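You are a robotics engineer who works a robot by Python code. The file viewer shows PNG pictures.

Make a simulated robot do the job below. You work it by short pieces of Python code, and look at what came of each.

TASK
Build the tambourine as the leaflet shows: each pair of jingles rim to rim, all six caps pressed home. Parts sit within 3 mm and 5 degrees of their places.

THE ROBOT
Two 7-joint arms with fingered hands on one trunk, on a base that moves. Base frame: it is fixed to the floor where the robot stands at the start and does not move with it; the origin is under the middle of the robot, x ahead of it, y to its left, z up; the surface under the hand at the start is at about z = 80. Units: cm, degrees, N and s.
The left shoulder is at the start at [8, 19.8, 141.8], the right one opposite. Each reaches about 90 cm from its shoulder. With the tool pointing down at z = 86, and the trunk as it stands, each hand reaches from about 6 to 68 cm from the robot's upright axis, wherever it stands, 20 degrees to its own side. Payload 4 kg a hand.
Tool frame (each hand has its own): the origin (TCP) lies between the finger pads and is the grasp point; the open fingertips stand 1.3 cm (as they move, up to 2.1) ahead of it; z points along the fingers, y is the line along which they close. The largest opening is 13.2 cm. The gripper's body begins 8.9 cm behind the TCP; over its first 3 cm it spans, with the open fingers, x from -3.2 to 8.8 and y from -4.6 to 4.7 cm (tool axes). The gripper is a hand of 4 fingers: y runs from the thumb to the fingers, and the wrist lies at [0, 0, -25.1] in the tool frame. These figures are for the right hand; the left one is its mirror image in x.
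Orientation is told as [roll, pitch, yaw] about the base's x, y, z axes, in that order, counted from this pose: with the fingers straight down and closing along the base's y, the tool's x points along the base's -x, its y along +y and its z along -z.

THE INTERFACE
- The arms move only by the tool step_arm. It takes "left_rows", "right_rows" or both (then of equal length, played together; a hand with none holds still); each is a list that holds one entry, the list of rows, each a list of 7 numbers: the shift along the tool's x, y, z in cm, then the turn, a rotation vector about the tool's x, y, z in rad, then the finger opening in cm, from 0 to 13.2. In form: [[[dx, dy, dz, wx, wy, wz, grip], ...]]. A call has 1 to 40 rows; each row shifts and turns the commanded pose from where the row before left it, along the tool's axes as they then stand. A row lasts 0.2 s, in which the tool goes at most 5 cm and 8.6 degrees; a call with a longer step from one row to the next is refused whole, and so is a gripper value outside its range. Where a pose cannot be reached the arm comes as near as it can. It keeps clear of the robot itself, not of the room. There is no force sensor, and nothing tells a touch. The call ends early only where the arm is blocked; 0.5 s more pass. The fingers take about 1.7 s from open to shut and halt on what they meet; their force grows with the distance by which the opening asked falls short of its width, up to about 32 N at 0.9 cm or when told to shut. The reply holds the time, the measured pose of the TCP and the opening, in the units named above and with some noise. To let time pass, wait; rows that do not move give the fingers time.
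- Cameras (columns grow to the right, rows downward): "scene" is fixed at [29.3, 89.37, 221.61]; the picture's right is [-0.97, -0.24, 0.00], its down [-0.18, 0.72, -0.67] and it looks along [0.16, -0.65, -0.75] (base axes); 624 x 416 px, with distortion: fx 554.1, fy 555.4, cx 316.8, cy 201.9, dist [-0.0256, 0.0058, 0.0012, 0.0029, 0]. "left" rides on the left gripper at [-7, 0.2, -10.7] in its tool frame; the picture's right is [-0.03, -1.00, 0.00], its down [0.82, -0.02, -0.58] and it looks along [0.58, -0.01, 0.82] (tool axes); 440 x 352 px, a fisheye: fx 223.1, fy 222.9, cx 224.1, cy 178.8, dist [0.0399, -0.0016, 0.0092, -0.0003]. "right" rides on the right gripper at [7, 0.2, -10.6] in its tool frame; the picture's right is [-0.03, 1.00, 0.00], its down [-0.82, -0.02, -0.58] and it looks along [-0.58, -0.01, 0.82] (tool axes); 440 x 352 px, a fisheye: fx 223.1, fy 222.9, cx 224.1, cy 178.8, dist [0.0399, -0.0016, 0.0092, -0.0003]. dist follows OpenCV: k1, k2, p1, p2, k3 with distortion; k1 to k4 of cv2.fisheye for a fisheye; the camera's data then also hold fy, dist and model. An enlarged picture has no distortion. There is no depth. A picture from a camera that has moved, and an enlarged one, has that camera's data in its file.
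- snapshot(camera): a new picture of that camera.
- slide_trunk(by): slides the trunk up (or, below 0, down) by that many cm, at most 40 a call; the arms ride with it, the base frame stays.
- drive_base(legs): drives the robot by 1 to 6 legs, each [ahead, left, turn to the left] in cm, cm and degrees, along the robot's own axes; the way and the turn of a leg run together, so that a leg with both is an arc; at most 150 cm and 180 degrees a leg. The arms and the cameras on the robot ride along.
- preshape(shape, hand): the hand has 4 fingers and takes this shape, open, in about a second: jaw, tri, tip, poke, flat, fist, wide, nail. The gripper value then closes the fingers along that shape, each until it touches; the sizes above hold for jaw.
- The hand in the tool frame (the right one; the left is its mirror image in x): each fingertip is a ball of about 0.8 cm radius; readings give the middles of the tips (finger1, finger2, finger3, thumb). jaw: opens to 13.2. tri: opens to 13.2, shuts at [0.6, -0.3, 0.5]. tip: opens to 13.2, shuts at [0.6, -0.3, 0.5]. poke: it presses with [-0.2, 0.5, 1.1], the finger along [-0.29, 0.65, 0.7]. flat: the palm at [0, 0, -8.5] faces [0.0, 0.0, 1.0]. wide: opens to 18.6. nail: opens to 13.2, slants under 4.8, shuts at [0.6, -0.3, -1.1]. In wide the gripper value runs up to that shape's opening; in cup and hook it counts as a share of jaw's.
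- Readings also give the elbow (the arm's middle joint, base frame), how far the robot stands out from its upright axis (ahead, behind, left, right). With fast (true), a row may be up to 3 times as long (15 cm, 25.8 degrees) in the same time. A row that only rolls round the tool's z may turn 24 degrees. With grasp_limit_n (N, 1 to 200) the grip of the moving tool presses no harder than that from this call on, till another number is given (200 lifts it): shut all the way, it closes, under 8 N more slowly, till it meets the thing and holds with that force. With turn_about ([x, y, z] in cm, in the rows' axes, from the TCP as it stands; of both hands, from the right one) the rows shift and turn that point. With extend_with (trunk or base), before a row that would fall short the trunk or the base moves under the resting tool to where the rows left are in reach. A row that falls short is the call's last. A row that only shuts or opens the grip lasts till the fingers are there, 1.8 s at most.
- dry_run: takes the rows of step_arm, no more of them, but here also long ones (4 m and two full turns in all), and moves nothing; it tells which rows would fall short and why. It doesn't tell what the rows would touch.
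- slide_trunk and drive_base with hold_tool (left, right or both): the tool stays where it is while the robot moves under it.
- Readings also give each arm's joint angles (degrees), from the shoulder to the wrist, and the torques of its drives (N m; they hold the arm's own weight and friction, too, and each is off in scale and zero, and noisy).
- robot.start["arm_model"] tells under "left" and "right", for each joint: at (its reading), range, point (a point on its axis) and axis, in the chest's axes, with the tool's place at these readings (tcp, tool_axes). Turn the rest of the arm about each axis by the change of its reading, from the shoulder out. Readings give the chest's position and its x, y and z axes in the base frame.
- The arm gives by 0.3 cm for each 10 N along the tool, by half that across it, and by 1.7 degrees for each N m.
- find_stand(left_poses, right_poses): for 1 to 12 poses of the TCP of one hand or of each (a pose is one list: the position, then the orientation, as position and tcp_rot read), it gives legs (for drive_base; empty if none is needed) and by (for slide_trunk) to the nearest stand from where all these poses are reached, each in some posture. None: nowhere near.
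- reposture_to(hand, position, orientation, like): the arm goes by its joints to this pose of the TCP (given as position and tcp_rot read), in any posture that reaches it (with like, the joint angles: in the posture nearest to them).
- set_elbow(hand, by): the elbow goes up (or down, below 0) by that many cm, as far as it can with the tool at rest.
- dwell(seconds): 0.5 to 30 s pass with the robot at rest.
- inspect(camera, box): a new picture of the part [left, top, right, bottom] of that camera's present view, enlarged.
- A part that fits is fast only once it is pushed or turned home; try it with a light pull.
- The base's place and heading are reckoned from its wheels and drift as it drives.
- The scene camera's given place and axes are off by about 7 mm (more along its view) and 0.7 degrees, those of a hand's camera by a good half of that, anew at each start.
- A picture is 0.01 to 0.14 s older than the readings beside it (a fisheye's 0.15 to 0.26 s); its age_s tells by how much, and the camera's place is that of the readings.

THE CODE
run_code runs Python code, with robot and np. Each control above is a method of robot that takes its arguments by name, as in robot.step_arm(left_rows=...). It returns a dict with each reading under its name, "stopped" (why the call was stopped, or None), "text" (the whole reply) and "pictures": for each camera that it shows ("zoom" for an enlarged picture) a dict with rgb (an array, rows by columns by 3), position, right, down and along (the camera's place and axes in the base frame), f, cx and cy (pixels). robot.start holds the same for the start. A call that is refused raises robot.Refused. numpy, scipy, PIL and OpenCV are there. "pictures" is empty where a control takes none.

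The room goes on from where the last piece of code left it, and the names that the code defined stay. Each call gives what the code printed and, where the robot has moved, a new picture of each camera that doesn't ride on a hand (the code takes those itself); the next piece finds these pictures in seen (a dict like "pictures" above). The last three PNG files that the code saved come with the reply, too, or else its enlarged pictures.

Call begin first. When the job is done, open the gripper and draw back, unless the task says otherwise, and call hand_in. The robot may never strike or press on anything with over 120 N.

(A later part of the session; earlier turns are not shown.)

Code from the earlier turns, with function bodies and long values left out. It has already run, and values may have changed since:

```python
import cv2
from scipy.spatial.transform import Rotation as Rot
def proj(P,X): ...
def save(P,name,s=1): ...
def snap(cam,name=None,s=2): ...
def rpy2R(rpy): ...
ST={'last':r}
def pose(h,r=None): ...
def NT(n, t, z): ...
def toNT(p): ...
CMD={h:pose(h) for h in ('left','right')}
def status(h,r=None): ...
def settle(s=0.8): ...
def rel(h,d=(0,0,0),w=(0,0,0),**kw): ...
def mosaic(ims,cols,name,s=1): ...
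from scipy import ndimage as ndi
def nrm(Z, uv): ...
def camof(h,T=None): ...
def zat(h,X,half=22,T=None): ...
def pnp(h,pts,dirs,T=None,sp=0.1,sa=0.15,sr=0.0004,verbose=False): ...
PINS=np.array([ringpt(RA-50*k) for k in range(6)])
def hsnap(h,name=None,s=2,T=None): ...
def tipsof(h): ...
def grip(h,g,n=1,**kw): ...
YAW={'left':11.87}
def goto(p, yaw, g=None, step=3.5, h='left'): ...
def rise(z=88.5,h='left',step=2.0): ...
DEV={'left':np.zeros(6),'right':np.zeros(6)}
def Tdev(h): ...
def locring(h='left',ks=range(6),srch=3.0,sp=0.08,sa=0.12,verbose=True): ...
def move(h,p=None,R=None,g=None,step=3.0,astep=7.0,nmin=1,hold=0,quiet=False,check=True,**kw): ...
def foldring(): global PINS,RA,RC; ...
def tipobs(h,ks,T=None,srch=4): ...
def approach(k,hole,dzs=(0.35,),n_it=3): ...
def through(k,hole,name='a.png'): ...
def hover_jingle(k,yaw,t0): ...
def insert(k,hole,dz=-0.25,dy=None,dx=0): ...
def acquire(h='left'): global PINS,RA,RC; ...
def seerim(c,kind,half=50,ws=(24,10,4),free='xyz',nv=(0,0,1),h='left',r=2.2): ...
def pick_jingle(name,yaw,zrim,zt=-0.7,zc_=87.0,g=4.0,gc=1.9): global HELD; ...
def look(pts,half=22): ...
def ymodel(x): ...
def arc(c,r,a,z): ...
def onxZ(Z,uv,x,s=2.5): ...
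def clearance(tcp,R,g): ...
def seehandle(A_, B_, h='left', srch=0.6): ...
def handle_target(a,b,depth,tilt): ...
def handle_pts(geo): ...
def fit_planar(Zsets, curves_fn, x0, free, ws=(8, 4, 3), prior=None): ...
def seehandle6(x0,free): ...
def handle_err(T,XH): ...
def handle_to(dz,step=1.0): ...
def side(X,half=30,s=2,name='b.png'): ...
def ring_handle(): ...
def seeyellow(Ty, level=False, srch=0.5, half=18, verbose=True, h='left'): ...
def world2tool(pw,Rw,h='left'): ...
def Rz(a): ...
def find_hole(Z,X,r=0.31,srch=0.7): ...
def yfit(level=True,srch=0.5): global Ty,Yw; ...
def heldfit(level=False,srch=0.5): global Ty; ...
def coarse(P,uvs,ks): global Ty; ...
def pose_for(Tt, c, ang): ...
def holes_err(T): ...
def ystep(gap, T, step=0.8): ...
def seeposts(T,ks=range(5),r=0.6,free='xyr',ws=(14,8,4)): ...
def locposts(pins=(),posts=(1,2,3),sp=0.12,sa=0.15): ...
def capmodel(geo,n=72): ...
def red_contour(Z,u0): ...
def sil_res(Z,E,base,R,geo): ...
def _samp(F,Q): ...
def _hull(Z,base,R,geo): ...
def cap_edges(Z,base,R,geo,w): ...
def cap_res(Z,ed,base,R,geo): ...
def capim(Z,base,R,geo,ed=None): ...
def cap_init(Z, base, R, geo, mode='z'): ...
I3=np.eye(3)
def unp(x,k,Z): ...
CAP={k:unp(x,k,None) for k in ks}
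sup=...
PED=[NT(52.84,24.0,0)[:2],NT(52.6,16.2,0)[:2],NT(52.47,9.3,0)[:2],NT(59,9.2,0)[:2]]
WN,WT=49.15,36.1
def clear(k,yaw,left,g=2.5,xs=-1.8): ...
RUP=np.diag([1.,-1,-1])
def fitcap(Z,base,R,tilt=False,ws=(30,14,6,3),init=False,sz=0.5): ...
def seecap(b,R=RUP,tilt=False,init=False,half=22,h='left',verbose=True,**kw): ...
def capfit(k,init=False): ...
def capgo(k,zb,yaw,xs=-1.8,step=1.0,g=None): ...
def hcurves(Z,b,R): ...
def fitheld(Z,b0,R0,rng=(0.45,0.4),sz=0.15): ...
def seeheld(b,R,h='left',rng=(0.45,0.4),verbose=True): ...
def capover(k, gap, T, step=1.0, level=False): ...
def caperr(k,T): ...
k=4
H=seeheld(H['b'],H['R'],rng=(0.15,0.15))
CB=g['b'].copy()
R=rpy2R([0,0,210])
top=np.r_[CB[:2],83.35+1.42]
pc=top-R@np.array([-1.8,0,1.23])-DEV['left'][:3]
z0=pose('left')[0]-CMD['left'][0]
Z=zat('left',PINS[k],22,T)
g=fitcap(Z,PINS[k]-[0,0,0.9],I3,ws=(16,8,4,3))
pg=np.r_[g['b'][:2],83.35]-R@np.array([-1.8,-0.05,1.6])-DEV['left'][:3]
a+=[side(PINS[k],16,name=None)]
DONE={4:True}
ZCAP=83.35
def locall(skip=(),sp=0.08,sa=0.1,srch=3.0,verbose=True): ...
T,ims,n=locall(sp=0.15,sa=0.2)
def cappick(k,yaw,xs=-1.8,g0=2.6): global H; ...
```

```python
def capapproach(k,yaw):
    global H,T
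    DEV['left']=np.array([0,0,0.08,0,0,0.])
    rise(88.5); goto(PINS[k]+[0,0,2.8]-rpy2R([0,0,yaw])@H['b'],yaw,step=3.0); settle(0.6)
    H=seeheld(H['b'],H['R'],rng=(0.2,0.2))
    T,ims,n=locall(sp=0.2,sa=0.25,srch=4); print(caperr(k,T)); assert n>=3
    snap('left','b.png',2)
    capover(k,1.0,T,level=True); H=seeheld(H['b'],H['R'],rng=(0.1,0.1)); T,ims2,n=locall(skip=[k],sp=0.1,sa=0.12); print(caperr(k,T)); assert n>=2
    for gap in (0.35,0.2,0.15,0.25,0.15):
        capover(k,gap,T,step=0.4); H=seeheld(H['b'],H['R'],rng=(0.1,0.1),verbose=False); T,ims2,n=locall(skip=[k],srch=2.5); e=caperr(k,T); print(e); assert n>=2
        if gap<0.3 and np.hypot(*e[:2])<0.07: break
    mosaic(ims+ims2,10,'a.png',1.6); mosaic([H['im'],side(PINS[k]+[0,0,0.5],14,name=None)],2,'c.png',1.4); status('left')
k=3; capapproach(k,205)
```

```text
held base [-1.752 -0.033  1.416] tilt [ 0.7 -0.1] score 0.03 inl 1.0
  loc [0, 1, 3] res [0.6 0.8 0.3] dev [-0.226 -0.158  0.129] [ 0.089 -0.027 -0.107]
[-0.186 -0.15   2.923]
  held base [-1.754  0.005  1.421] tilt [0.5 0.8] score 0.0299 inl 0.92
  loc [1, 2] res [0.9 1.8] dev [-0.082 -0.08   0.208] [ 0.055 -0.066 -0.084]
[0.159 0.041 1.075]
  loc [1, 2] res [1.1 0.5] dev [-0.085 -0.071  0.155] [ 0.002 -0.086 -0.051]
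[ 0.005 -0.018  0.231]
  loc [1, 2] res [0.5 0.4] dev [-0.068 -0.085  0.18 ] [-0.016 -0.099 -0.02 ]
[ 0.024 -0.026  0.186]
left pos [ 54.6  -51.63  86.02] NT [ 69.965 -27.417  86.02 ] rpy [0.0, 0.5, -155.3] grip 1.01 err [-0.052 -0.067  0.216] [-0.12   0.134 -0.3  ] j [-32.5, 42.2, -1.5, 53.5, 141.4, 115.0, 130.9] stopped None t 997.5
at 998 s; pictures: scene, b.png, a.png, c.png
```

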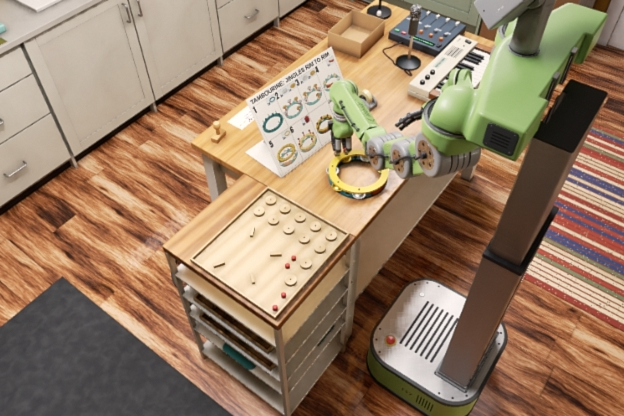

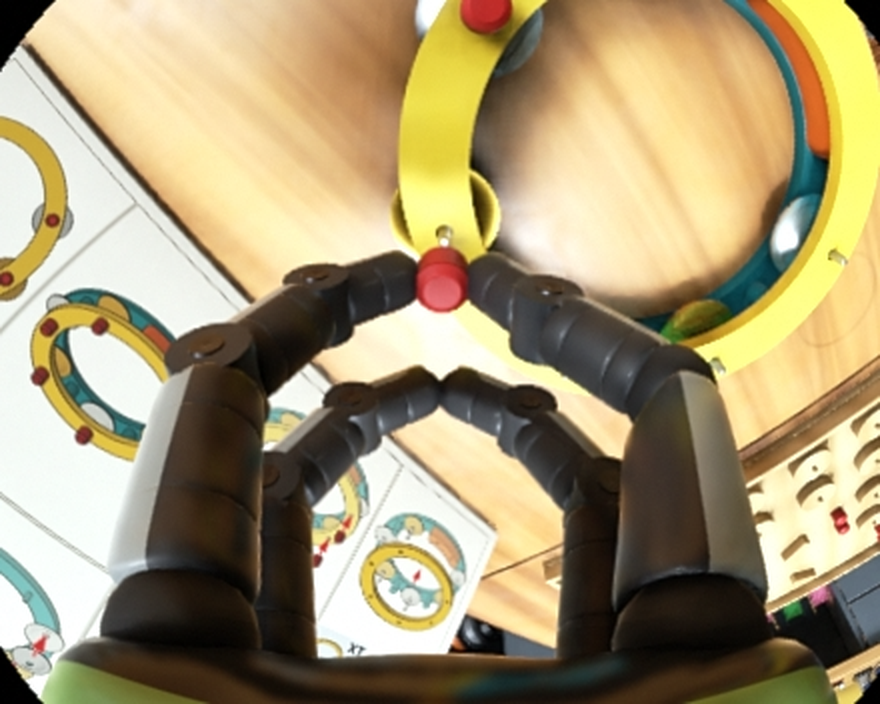

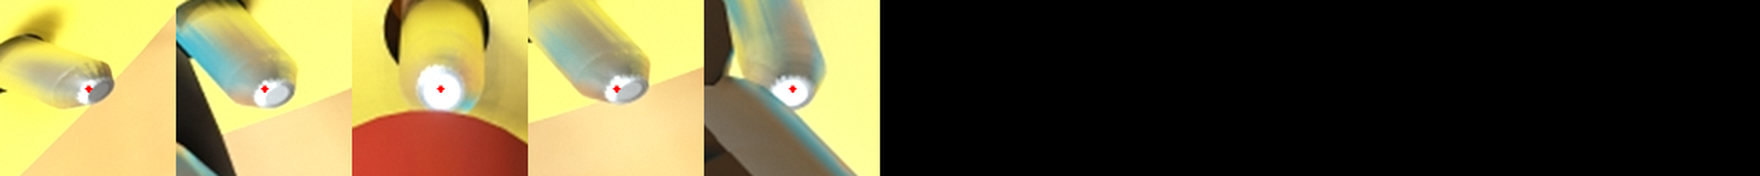

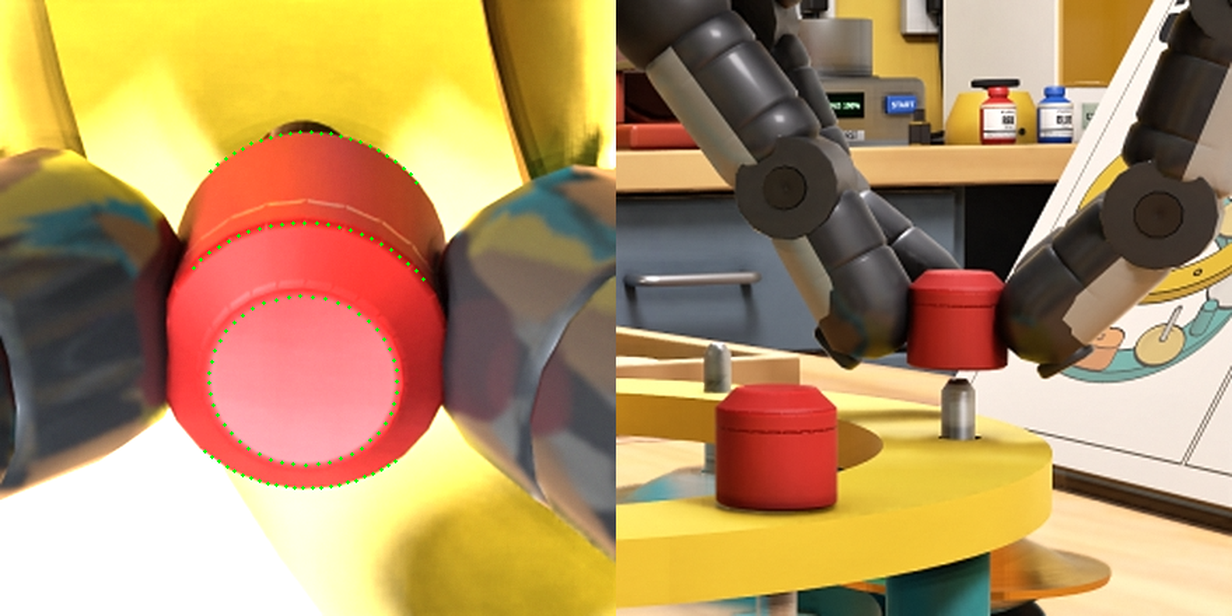

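```python
def capinsert(k,dx=0.0):
    global H,T
    H0=H; a=[]; e=caperr(k,T); R=CMD['left'][1]
    rel('left',np.r_[-e[:2]*0.7,-e[2]-0.3]+R[:,0]*dx,step=0.15,quiet=True); settle(0.6)
    H=seeheld(H['b'],H['R'],rng=(0.2,0.2)); a+=[H['im'],side(PINS[k],14,name=None)]
    ang=np.degrees(np.arccos(min(1,H['R'][:,2]@H0['R'][:,2]))); print('turned',ang,'slid',H['b']-H0['b'],'arm',pose('left')[0]-CMD['left'][0])
    if ang>5 or abs(H['b'][2]-H0['b'][2])>0.12: mosaic(a,4,'c.png',1.1); return False
    rel('left',[0,0,-0.3],step=0.12,quiet=True); settle(0.6)
    H=seeheld(H['b'],H['R'],rng=(0.2,0.2)); a+=[side(PINS[k],14,name=None)]
    ang=np.degrees(np.arccos(min(1,H['R'][:,2]@H0['R'][:,2]))); print('turned',ang,'slid',H['b']-H0['b'],'arm',pose('left')[0]-CMD['left'][0])
    if ang>7 or abs(H['b'][2]-H0['b'][2])>0.15: mosaic(a,4,'c.png',1.1); return False
    grip('left',2.6); settle(0.5); rel('left',[0,0,2.0],step=0.8,quiet=True); settle(0.5); a+=[side(PINS[k],14,name=None)]
    DONE[k]=False; mosaic(a,4,'c.png',1.1); return True
print(capinsert(k,-0.04))
```

```text
held base [-1.724  0.041  1.454] tilt [-2.2 -0.7] score 0.03 inl 0.99
turned 3.339735981945506 slid [ 0.033 -0.002 -0.072] arm [-0.088 -0.169  0.212]
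  held base [-1.669  0.064  1.411] tilt [-6.6 -2.5] score 0.03 inl 0.96
turned 8.15875778250927 slid [ 0.088  0.02  -0.115] arm [-0.078 -0.089  0.072]
False
at 1001 s; pictures: scene, c.png
```

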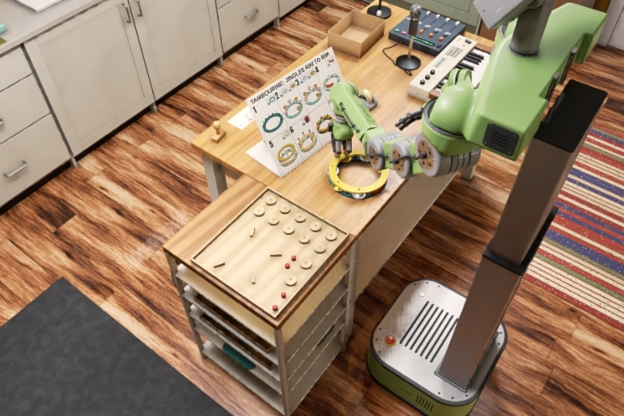

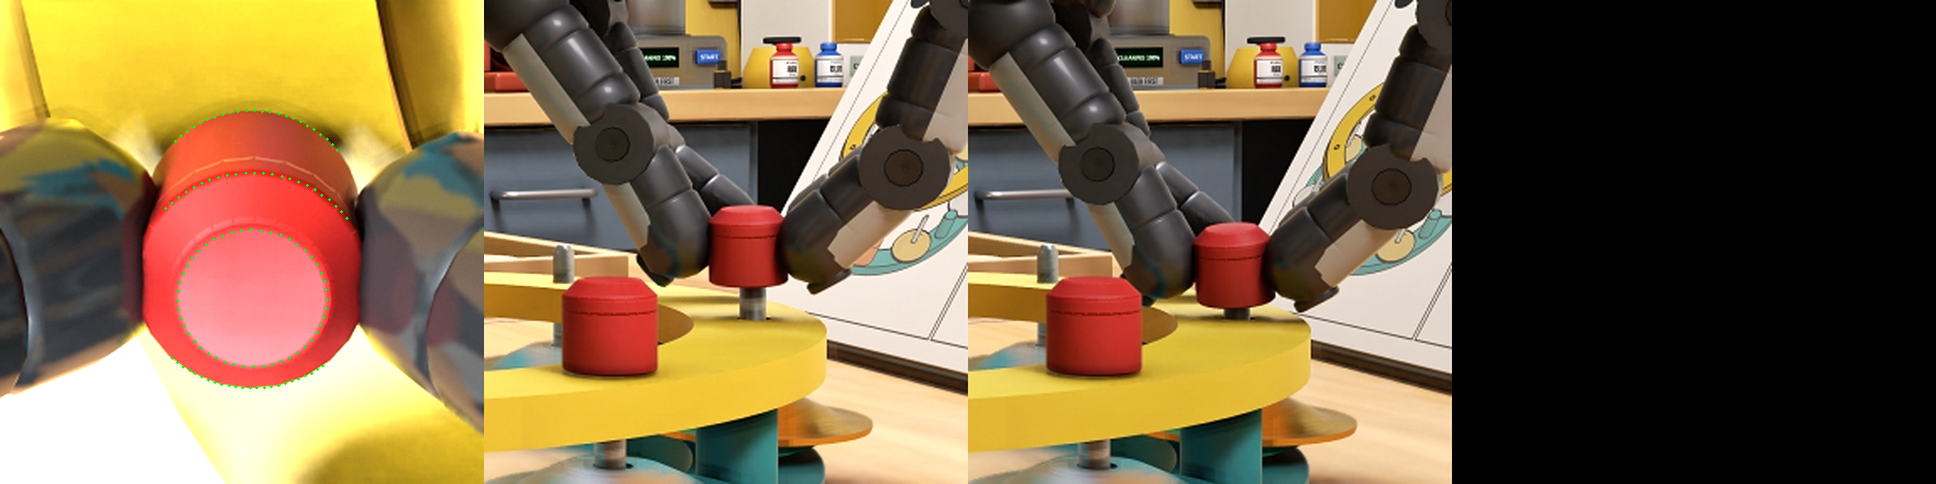

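```python
rel('left',CMD['left'][1][:,0]*0.12,quiet=True); settle(0.5); H=seeheld(H['b'],H['R'],rng=(0.2,0.2)); a=[side(PINS[k],14,name=None)]
grip('left',2.6); settle(0.5); rel('left',[0,0,2.0],step=0.8,quiet=True); settle(0.5); a+=[side(PINS[k],14,name=None)]
DONE[k]=False
def capfree(k):
    T,ims,n=locall(skip=[k],sp=0.12,sa=0.1); Z=zat('left',PINS[k],22,T); g=fitcap(Z,np.r_[PINS[k][:2],ZCAP],I3,ws=(20,10,5,3),sz=0.1); print('cap-pin',g['b']-np.r_[PINS[k][:2],ZCAP],g['n'],round(g['inl'],2)); return g
g=capfree(k); mosaic(a+[g['im']],3,'c.png',1.4)
```

```text
held base [-1.816  0.065  1.47 ] tilt [ 3.2 -2.7] score 0.03 inl 0.9
  loc [] res [] dev [-0.068 -0.085  0.18 ] [-0.016 -0.099 -0.02 ]
cap-pin [ 0.063 -0.059  0.032] (98, 60) 1.0
at 1006 s; pictures: scene, c.png
```

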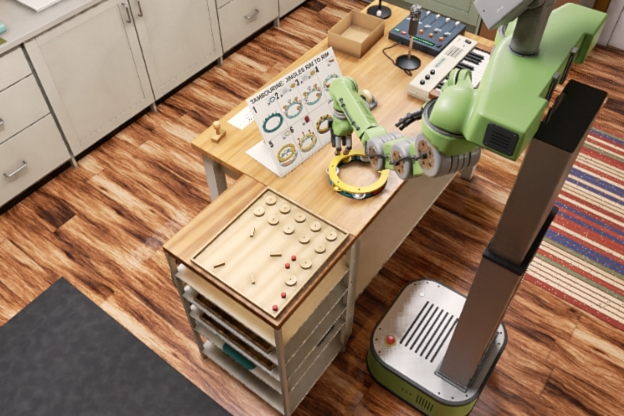

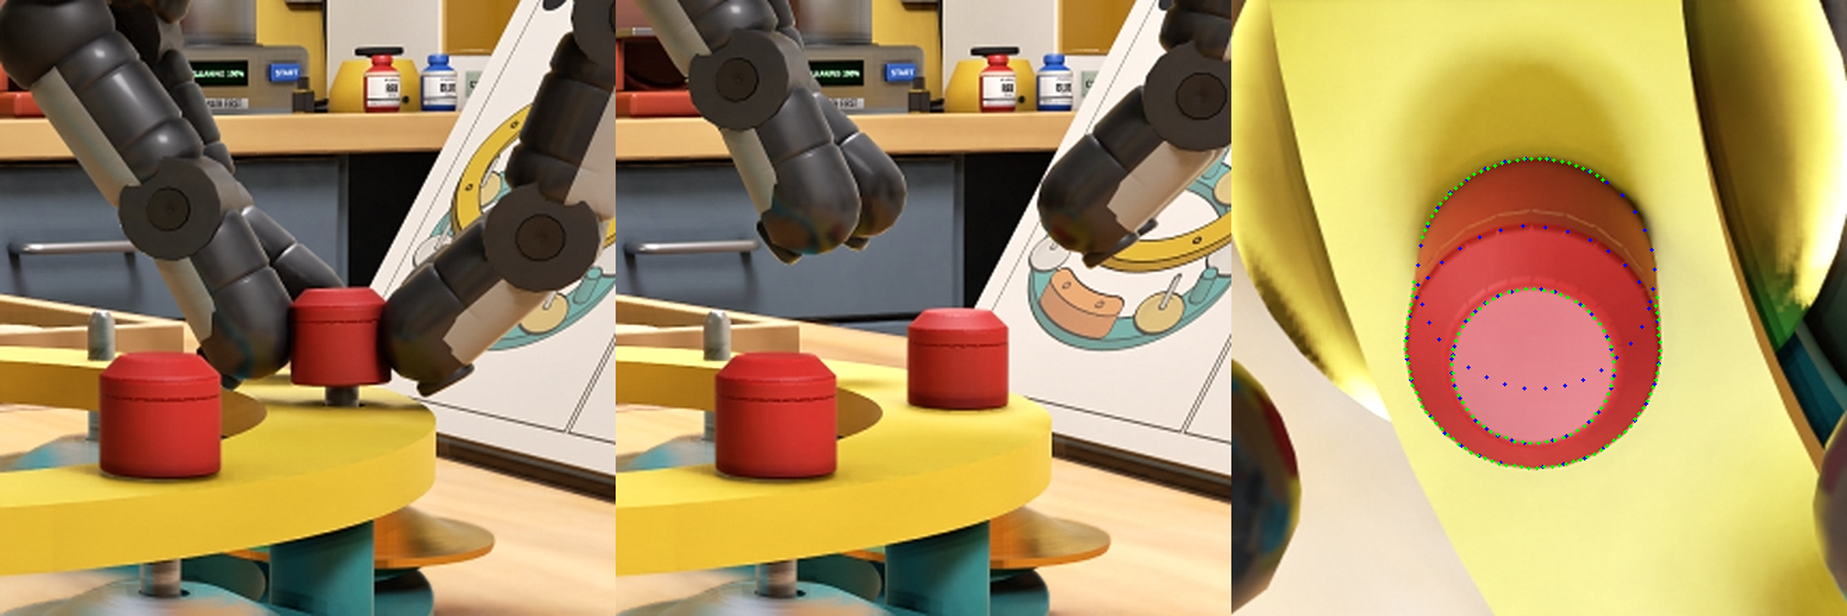

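```python
def cappress(k,g,yaw,depth=0.7):
    R=rpy2R([0,0,yaw]); grip('left',0.0,grasp_limit_n=200); settle(0.5)
    pc=np.r_[g['b'][:2],ZCAP+1.42]-R@np.array([-1.8,0,1.23])-DEV['left'][:3]
    move('left',pc+[0,0,0.5],R,step=0.5,astep=2,quiet=True); settle(0.6); z0=pose('left')[0]-CMD['left'][0]
    move('left',pc-[0,0,depth],R,step=0.2,quiet=True,check=False); settle(1.0); d=pose('left')[0]-CMD['left'][0]-z0; print('press give',d,'N',round(d[2]/0.03))
    a=[side(PINS[k],14,name=None)]
    move('left',pc+[0,0,1.5],R,step=0.5,quiet=True); grip('left',2.6,grasp_limit_n=4); settle(0.5); return a
def cappull(k,yaw,lift=0.45):
    R=rpy2R([0,0,yaw]); g=capfree(k)
    pg=np.r_[g['b'][:2],ZCAP]-R@np.array([-1.8,0,1.62])-DEV['left'][:3]
    move('left',pg,R,step=0.6,quiet=True); settle(0.5)
    p,R=CMD['left']; g2=seecap(np.array([-1.8,0,1.62]),RUP)
    if np.hypot(g2['b'][0]+1.8,g2['b'][1])>0.1: rel('left',R@np.r_[g2['b'][:2]-[-1.8,0],0],quiet=True); settle(0.5)
    grip('left',1.9); grip('left',1.0); settle(0.5); a=[side(PINS[k],14,name=None)]
    rel('left',[0,0,lift],step=0.1,quiet=True); settle(0.6); a+=[side(PINS[k],14,name=None)]
    rel('left',[0,0,-lift],step=0.1,quiet=True); settle(0.5); grip('left',2.6); settle(0.5)
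    rel('left',[0,0,3.0],step=0.8,quiet=True); settle(0.5); return a
a=cappress(k,g,205); a+=cappull(k,205); mosaic(a,3,'c.png',1.4)
T,ims,n=locall(sp=0.15,sa=0.2)
```

```text
WARNING: off command by [ 0.014 -0.153  1.06 ]
press give [-0.04  0.01  0.94] N 31
  loc [] res [] dev [-0.068 -0.085  0.18 ] [-0.016 -0.099 -0.02 ]
cap-pin [ 0.058 -0.062  0.034] (100, 60) 1.0
  cap base [-1.869  0.018  1.594] mid [-1.86  0.01  0.59] tilt [ 0.6 -0.4] n (98, 60) inl 1.0
  loc [0, 2, 'C3'] res [0.8 0.4 0.1] dev [-0.193  0.112  0.089] [ 0.125  0.066 -0.36 ]
at 1026 s; pictures: scene, c.png
```

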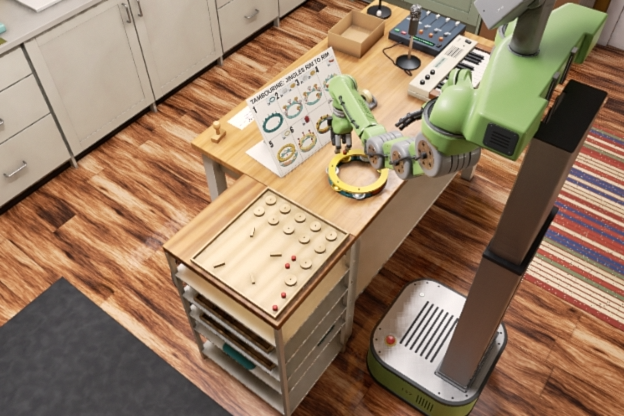

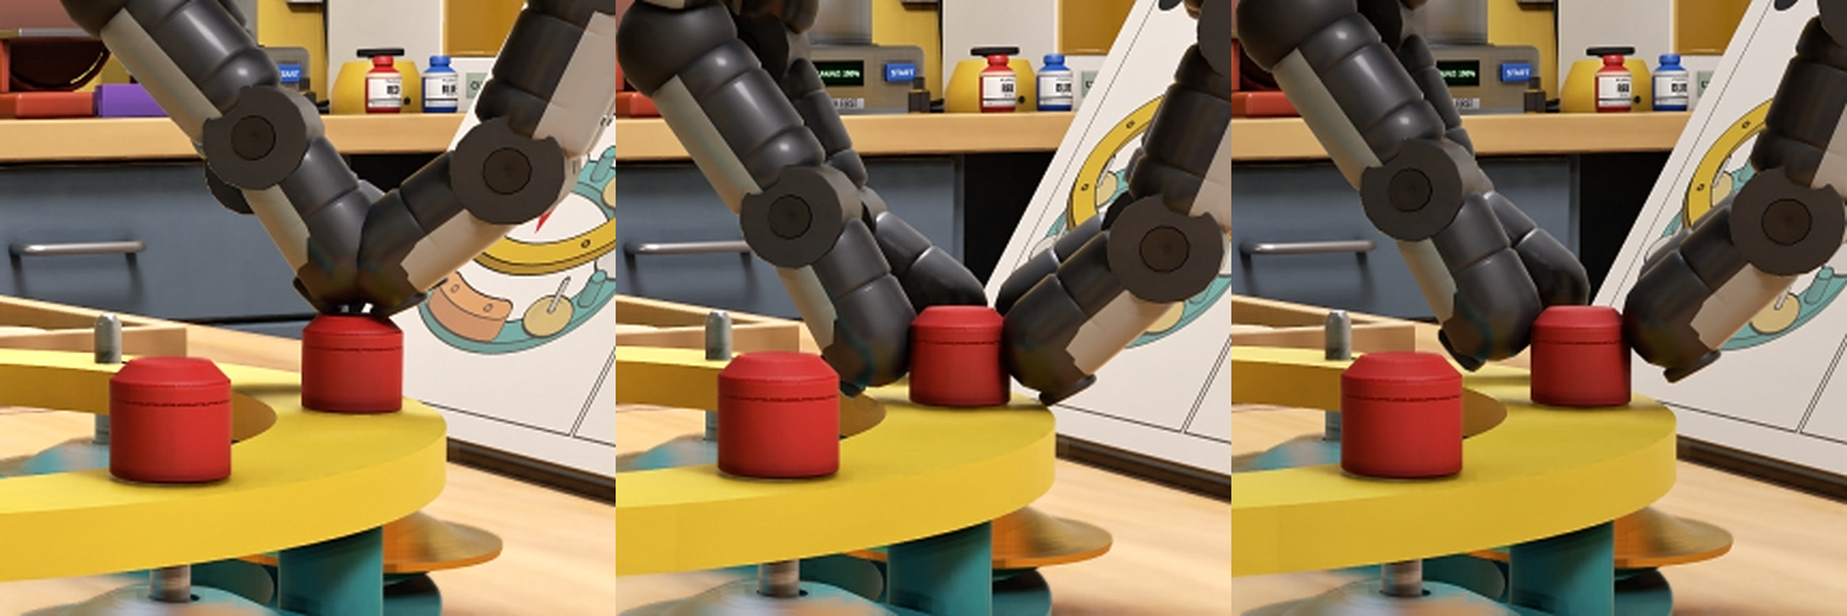

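```python
foldring(); DONE[3]=True; YAW['left']=205
rise(88.5); goto(NT(58,29,86.0)+[0,0,2.5],158.2,g=8.0); move('left',NT(58,29,85.5),quiet=True); settle(0.6)
P1=hsnap('left','b.png',2)
for k in ('c1','c6','c4'): 
    try: g=capfit(k,True); print(k,toNT(CAP[k]))
    except Exception as e: print(k,e)
Zc=zat('left',NT(50.5,33.5,81),60); 
def wl(Z):
    im=Z['rgb'].copy()
    for z,col in ((80.45,(0,0,255)),(81.8,(0,160,0))):
        for pts in ([NT(WN,t,z) for t in np.arange(26,WT,0.3)],[NT(n,WT,z) for n in np.arange(WN,58,0.3)]):
            for u in proj(Z,np.array(pts)): cv2.circle(im,(int(round(u[0])),int(round(u[1]))),1,col,-1)
    return im
save(wl(Zc),'a.png',2)
```

```text
ring now [ 46.984 -45.737] 102.52217309295598
  cap base [-6.551 -0.048  4.903] mid [-6.57 -0.1   3.9 ] tilt [-1.3 -3.2] n (91, 17) inl 1.0
c1 [51.449 29.025 80.597]
  cap base [-7.175 -4.919  4.952] mid [-7.17 -4.92  3.95] tilt [0.5 0.1] n (112, 60) inl 0.98
c6 [50.808 33.894 80.548]
  cap base [-1.292  8.754  4.969] mid [-1.29  8.75  3.97] tilt [ 0.3 -0.1] n (102, 59) inl 0.99
c4 [56.739 20.242 80.531]
at 1033 s; pictures: scene, b.png, a.png
```

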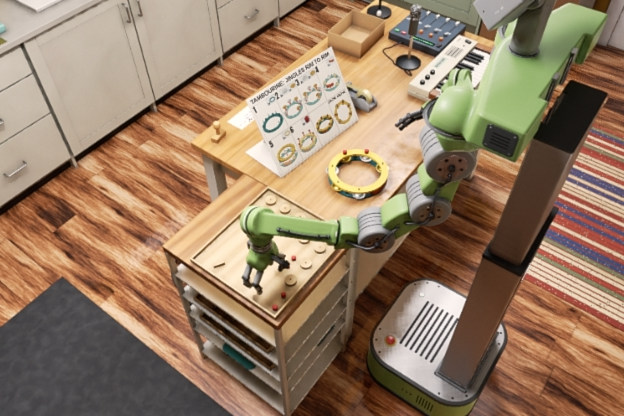

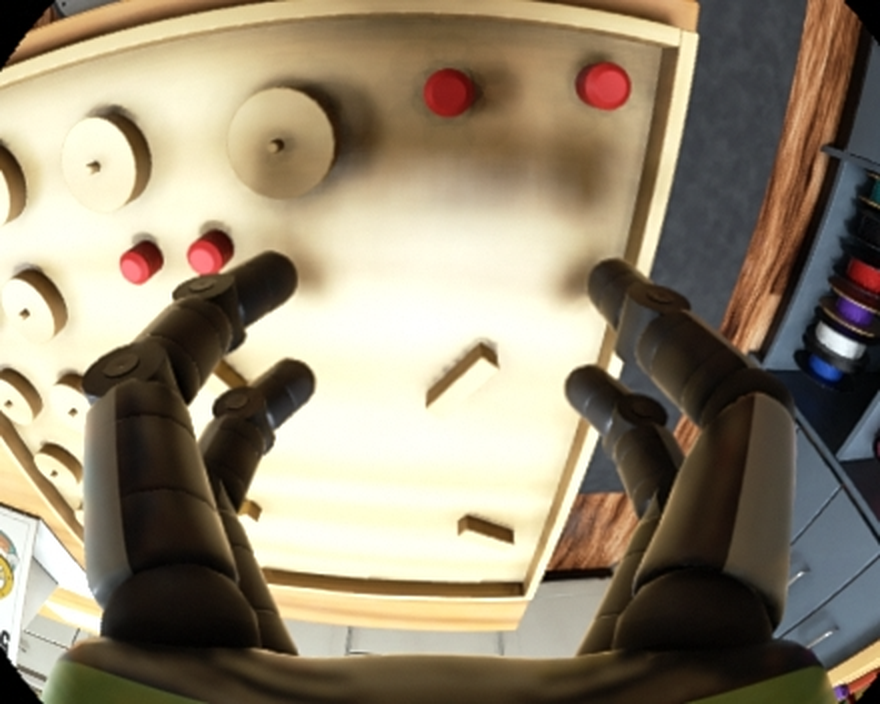

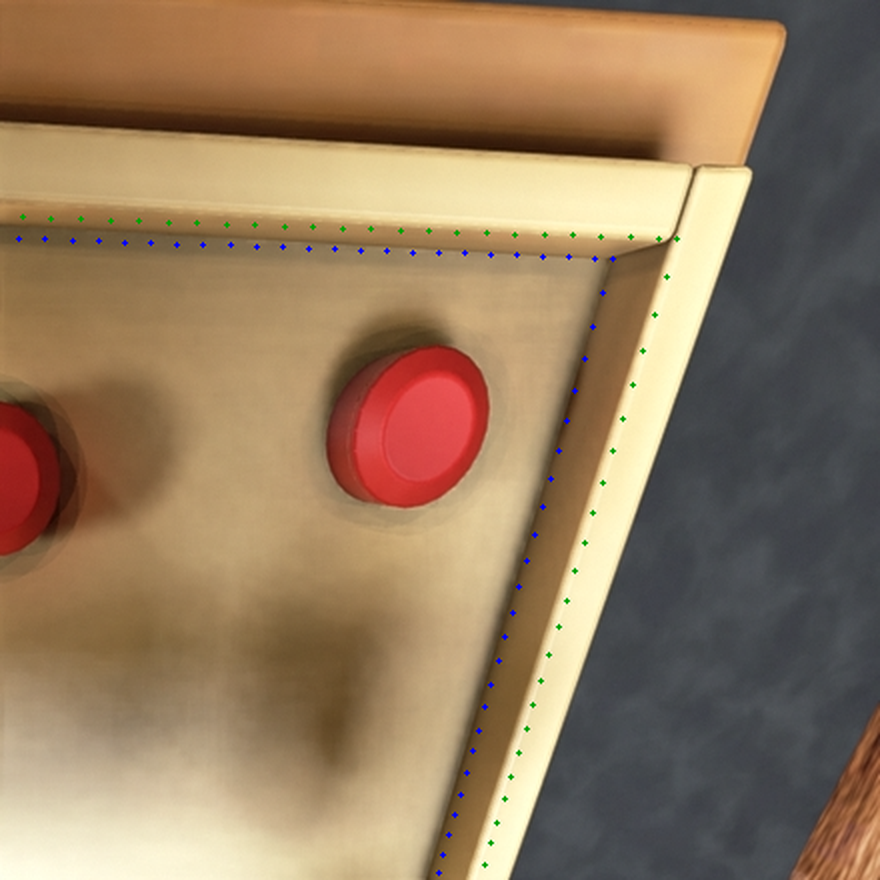

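```python
WN,WT=49.1,36.05
move('left',NT(63.5,19,86.5),quiet=True); settle(0.6)
for k in ('c4','c5'): g=capfit(k,True); print(k,toNT(CAP[k]))
P1=hsnap('left','b.png',2)
Zc=zat('left',NT(58,18,81.6),135)
# bird's-eye view at z=81.65
def bird(Z,n0,n1,t0,t1,z,s=45):
    nn,tt=np.mgrid[n1:n0:-1/s,t1:t0:-1/s]; X=NT(0,0,z)+nn[...,None]*(NT(1,0,0)-NT(0,0,0))+tt[...,None]*(NT(0,1,0)-NT(0,0,0))
    u=proj(Z,X.reshape(-1,3)).reshape(*nn.shape,2); im=_samp(Z['rgb'],u).copy(); f=lambda n,t:(int(round((t1-t)*s)),int(round((n1-n)*s)))
    return im,f
im,f=bird(Zc,49,67,9,27,81.65)
for q in PED: n_,t_,_=toNT(np.r_[q,0]); cv2.circle(im,f(n_,t_),int(1.9*45),(0,0,255),1)
for q in sup: n_,t_,_=toNT(q); cv2.circle(im,f(n_,t_),int(0.65*45),(0,0,255),1)
save(im,'a.png',1.2)
for k,left in (('c4',['c4','c5','c1','c6']),('c5',['c4','c5','c1','c6']),('c5',['c5','c1','c6']),('c1',['c1','c6'])):
    print(k,left,' '.join('%d:%.2f'%(y,clear(k,y,left,2.3)) for y in np.arange(-130,235,5) if clear(k,y,left,2.3)>0))
```

```text
cap base [-6.604 -1.515  5.979] mid [-6.6  -1.52  4.98] tilt [ 0.4 -0.2] n (120, 49) inl 1.0
c4 [56.891 20.492 80.521]
  cap base [-6.396  1.9    5.93 ] mid [-6.39  1.91  4.93] tilt [0.2 0.3] n (95, 21) inl 0.85
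c5 [57.111 17.078 80.57 ]
c4 ['c4', 'c5', 'c1', 'c6'] -130:0.19 125:0.01 190:0.15 195:0.29 200:0.22 205:0.19 210:0.19 215:0.23 220:0.30 225:0.40 230:0.19
c5 ['c4', 'c5', 'c1', 'c6'] 110:0.08
c5 ['c5', 'c1', 'c6'] -130:0.01 110:0.08 225:0.01 230:0.01
c1 ['c1', 'c6'] 150:0.07 155:0.27 160:0.17 165:0.09 170:0.05 175:0.05 180:0.07 185:0.14 190:0.23 195:0.05
at 1035 s; pictures: scene, b.png, a.png
```

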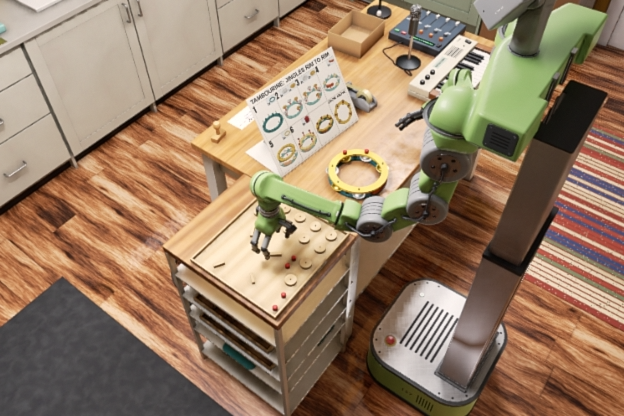

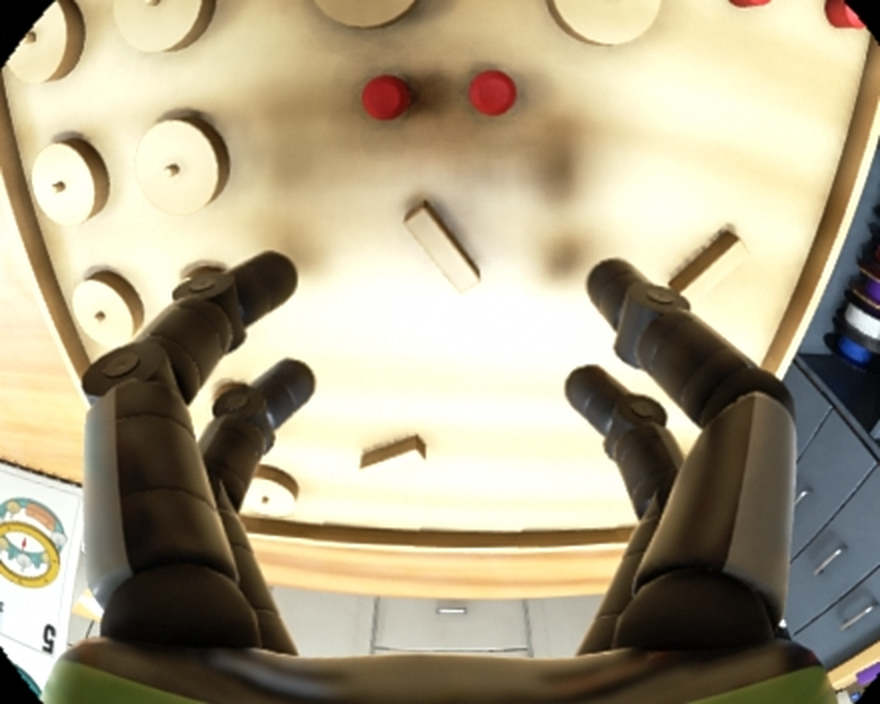

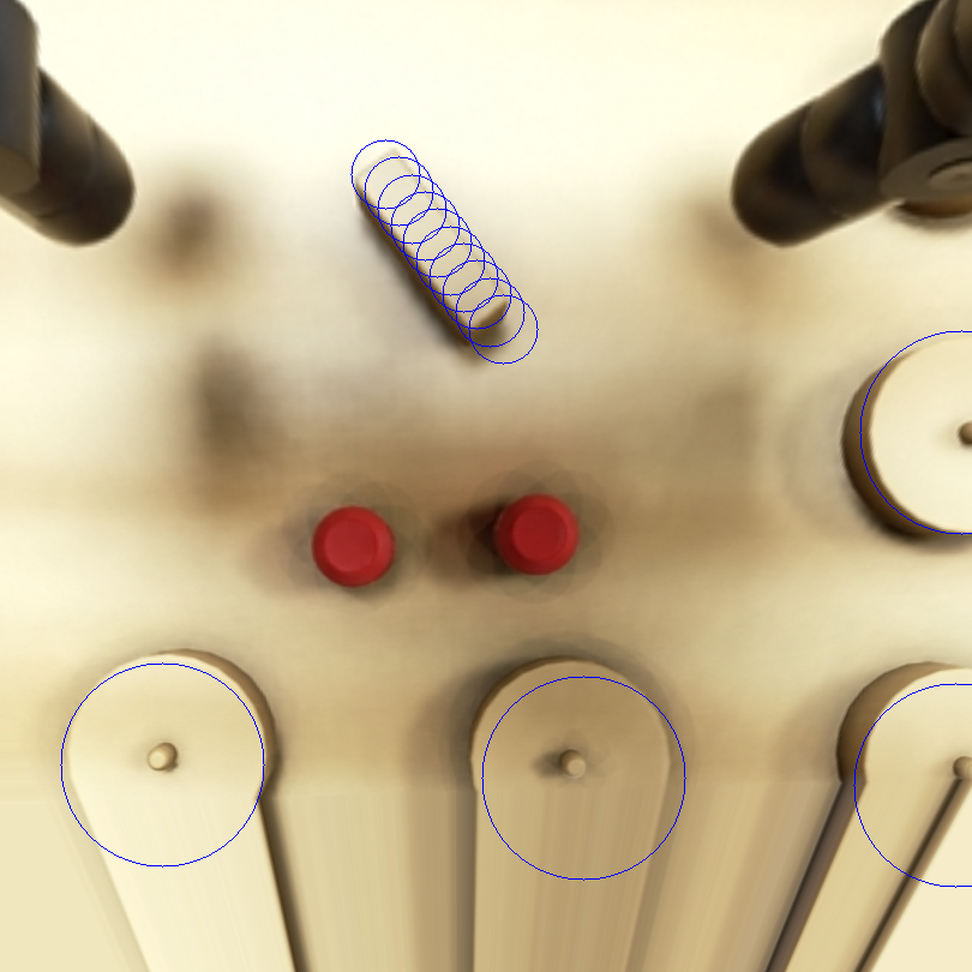

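```python
PED=[NT(52.95,24.05,0)[:2],NT(52.85,16.45,0)[:2],NT(52.8,9.2,0)[:2],NT(59,9.15,0)[:2]]
sup=[q for i,q in enumerate(sup) if i%10<8]
for k,left in (('c4',['c4','c5','c1','c6']),('c5',['c5','c1','c6']),('c1',['c1','c6'])):
    print(k,left,' '.join('%d:%.2f'%(y,clear(k,y,left,2.3)) for y in np.arange(-40,235,5) if clear(k,y,left,2.3)>0))
YAW['left']=158.2
cappick('c4',205,g0=2.3)
```

```text
c4 ['c4', 'c5', 'c1', 'c6'] 125:0.01 130:0.29 135:0.08 190:0.15 195:0.22 200:0.16 205:0.14 210:0.15 215:0.20 220:0.27 225:0.38 230:0.07
c5 ['c5', 'c1', 'c6'] 115:0.12
c1 ['c1', 'c6'] 155:0.29 160:0.18 165:0.09 170:0.04 175:0.03 180:0.05 185:0.10 190:0.18 195:0.05
  cap base [-1.854  0.054  6.697] mid [-1.85  0.06  5.7 ] tilt [0.4 0.3] n (114, 60) inl 0.97
  cap base [-1.774  0.071  3.303] mid [-1.77  0.08  2.3 ] tilt [0.4 0.2] n (112, 60) inl 0.98
  cap base [-1.825  0.     2.17 ] mid [-1.82  0.    1.17] tilt [0.2 0.2] n (112, 51) inl 1.0
  cap base [-1.779 -0.041  1.597] mid [-1.78 -0.04  0.6 ] tilt [0.  0.2] n (110, 33) inl 0.99
  held base [-1.777 -0.016  1.564] tilt [ 0.2 -0.2] score 0.03 inl 0.84
1.1 [[-1.78, 1.38, 0.49], [1.88, 1.12, 0.44], [1.82, -1.16, 0.43], [-1.89, -1.42, 0.52]]
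at 1047 s; pictures: scene, b.png
```

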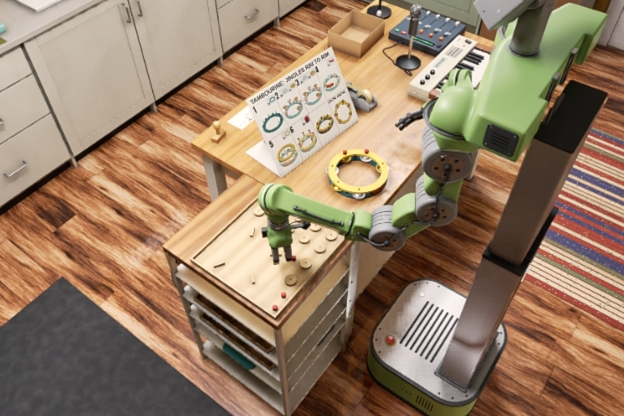

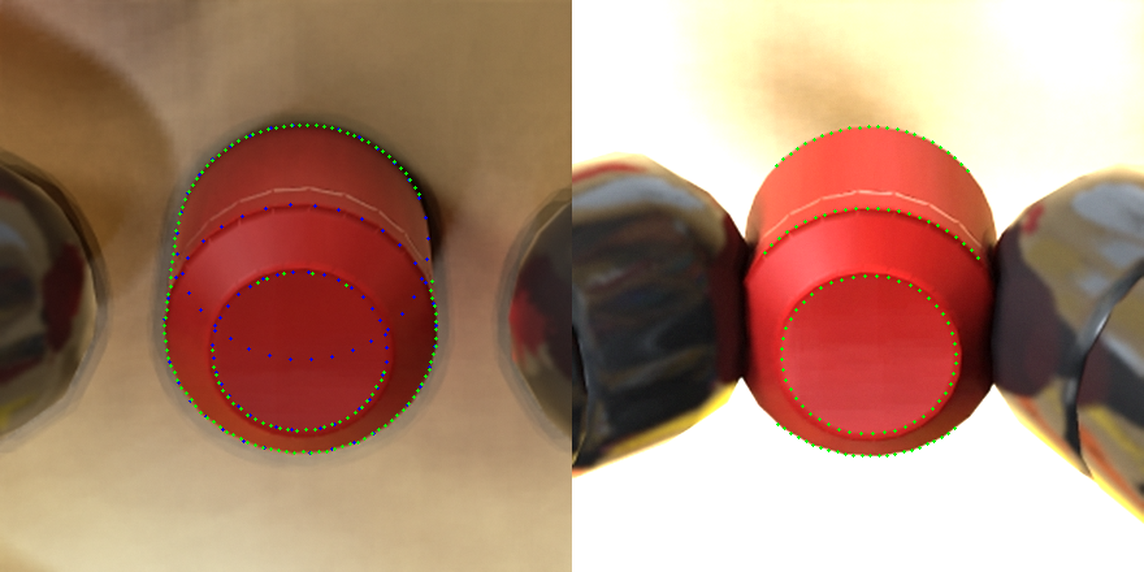

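```python
k=2; capapproach(k,185)
```

```text
held base [-1.757  0.017  1.603] tilt [ 0.4 -0.3] score 0.03 inl 1.0
  loc [1, 2, 'C3'] res [0.5 0.8 0.4] dev [ 0.232 -0.12   0.106] [ 0.116 -0.035  0.26 ]
[ 0.257 -0.156  2.866]
  held base [-1.756  0.019  1.613] tilt [ 0.7 -0.4] score 0.03 inl 0.99
  loc [1, 'C3'] res [0.1 0.1] dev [ 0.174 -0.129  0.096] [ 0.11  -0.032  0.291]
[-0.057 -0.012  0.98 ]
  loc [1, 'C3'] res [0.1 0. ] dev [ 0.214 -0.138  0.061] [ 0.109 -0.039  0.287]
[ 0.034 -0.011  0.322]
  loc [1, 'C3'] res [0. 0.] dev [ 0.187 -0.137  0.083] [ 0.109 -0.035  0.29 ]
[-0.022  0.002  0.213]
left pos [ 57.77 -45.29  86.01] NT [ 70.529 -20.351  86.01 ] rpy [-0.1, 0.5, -175.1] grip 1.04 err [ 0.067 -0.27   0.003] [-0.079 -0.142 -0.1  ] j [-25.6, 32.1, 5.6, 61.5, 137.0, 122.7, 99.9] stopped None t 1056.8
at 1057 s; pictures: scene, b.png, a.png, c.png
```

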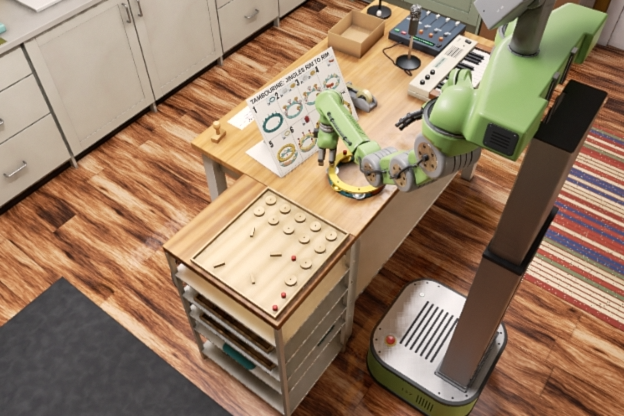

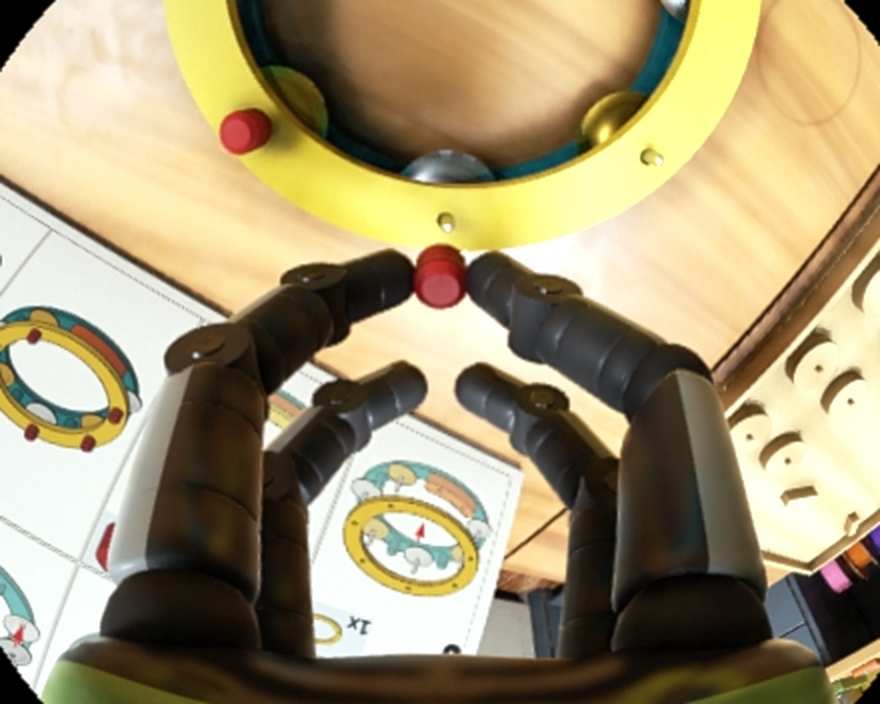

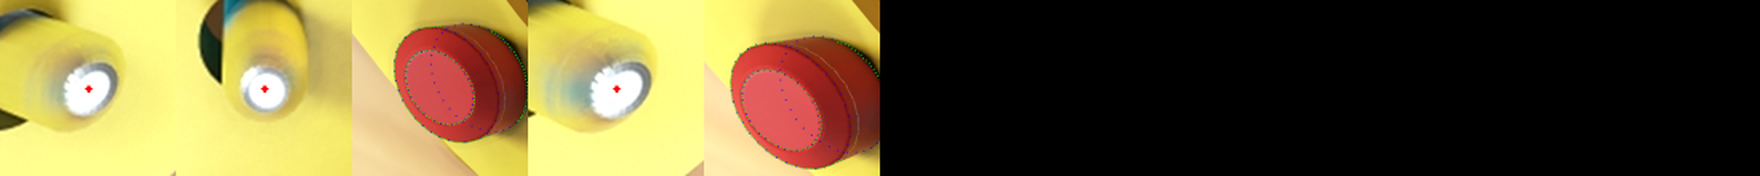

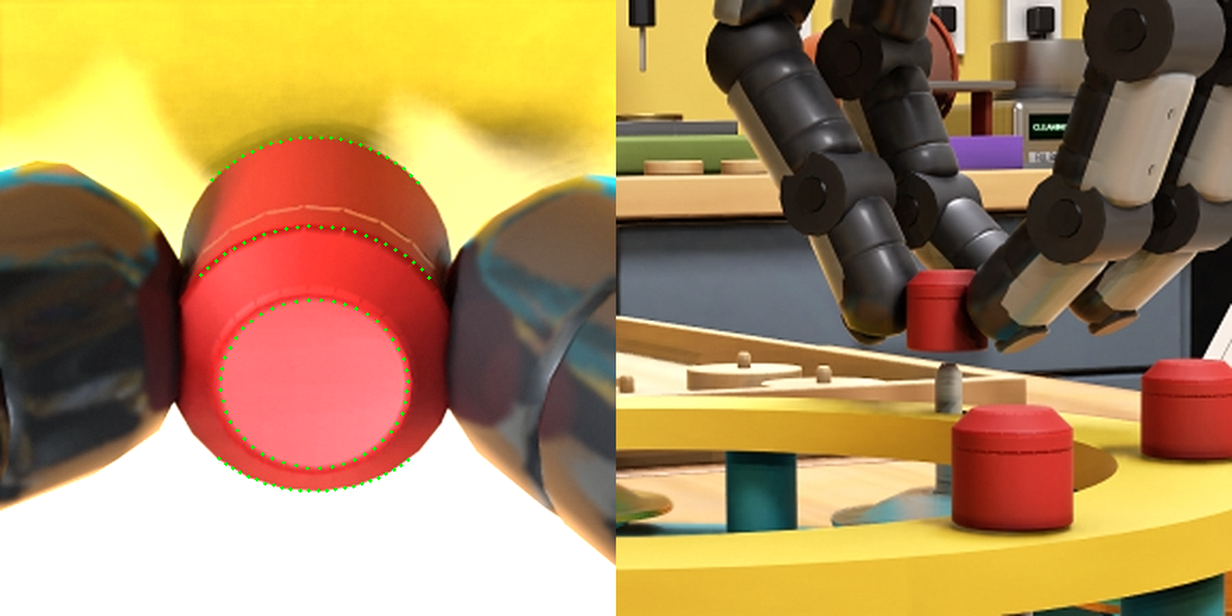

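```python
ok=capinsert(k); print(ok)
if ok: g=capfree(k)
```

```text
held base [-1.675  0.045  1.544] tilt [-5.3 -1.6] score 0.03 inl 0.99
turned 6.208842416694415 slid [ 0.083  0.025 -0.069] arm [-0.009  0.021  0.077]
False
at 1058 s; pictures: scene, c.png
```

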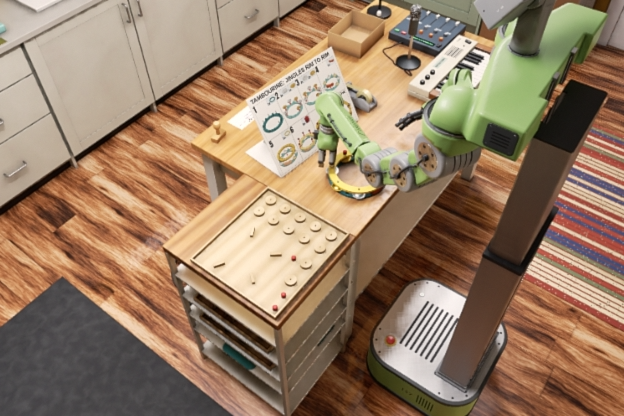

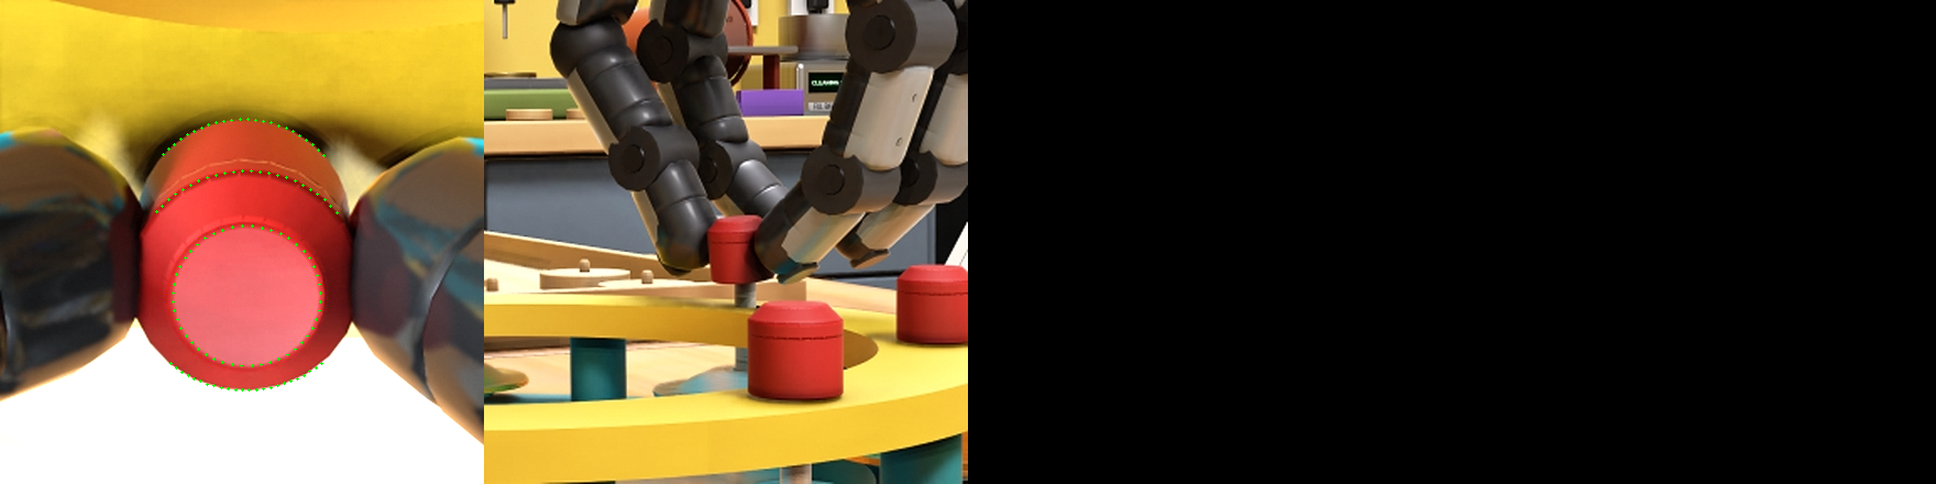

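```python
def capfinish(k,H0,dz):
    global H
    a=[]
    for d in (0,dz):
        R=CMD['left'][1]; s=(H['b']-H0['b'])[:2]
        if d==0 and np.hypot(*s)<0.04: continue
        rel('left',R@np.r_[s*(1.4 if d==0 else 0.8),0]-[0,0,d],step=0.12,quiet=True); settle(0.6)
        H=seeheld(H['b'],H['R'],rng=(0.2,0.2))
    a+=[side(PINS[k],14,name=None)]
    ang=np.degrees(np.arccos(min(1,H['R'][:,2]@H0['R'][:,2]))); print('turned',ang,'slid',H['b']-H0['b'],'arm',pose('left')[0]-CMD['left'][0])
    if ang>9 or abs(H['b'][2]-H0['b'][2])>0.18: mosaic(a+[H['im']],4,'c.png',1.1); return False
    grip('left',2.6); settle(0.5); rel('left',[0,0,2.0],step=0.8,quiet=True); settle(0.5); a+=[side(PINS[k],14,name=None)]
    DONE[k]=False; mosaic(a,4,'c.png',1.1); return True
H0=dict(b=np.array([-1.757,0.02,1.61]),R=RUP)
ok=capfinish(k,H0,0.3); print(ok)
if ok: g=capfree(k); save(g['im'],'a.png',1)
```

```text
held base [-1.756  0.022  1.593] tilt [ 0.1 -0.5] score 0.03 inl 0.99
  held base [-1.864  0.026  1.61 ] tilt [ 6.4 -0.4] score 0.03 inl 0.89
turned 6.444069768150159 slid [-0.107  0.006 -0.   ] arm [ 0.072 -0.112 -0.014]
True
  loc [1, 'C3'] res [0.  0.1] dev [ 0.224 -0.137  0.079] [ 0.107 -0.036  0.306]
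cap-pin [ 0.001  0.003 -0.107] (99, 60) 0.98
at 1064 s; pictures: scene, c.png, a.png
```

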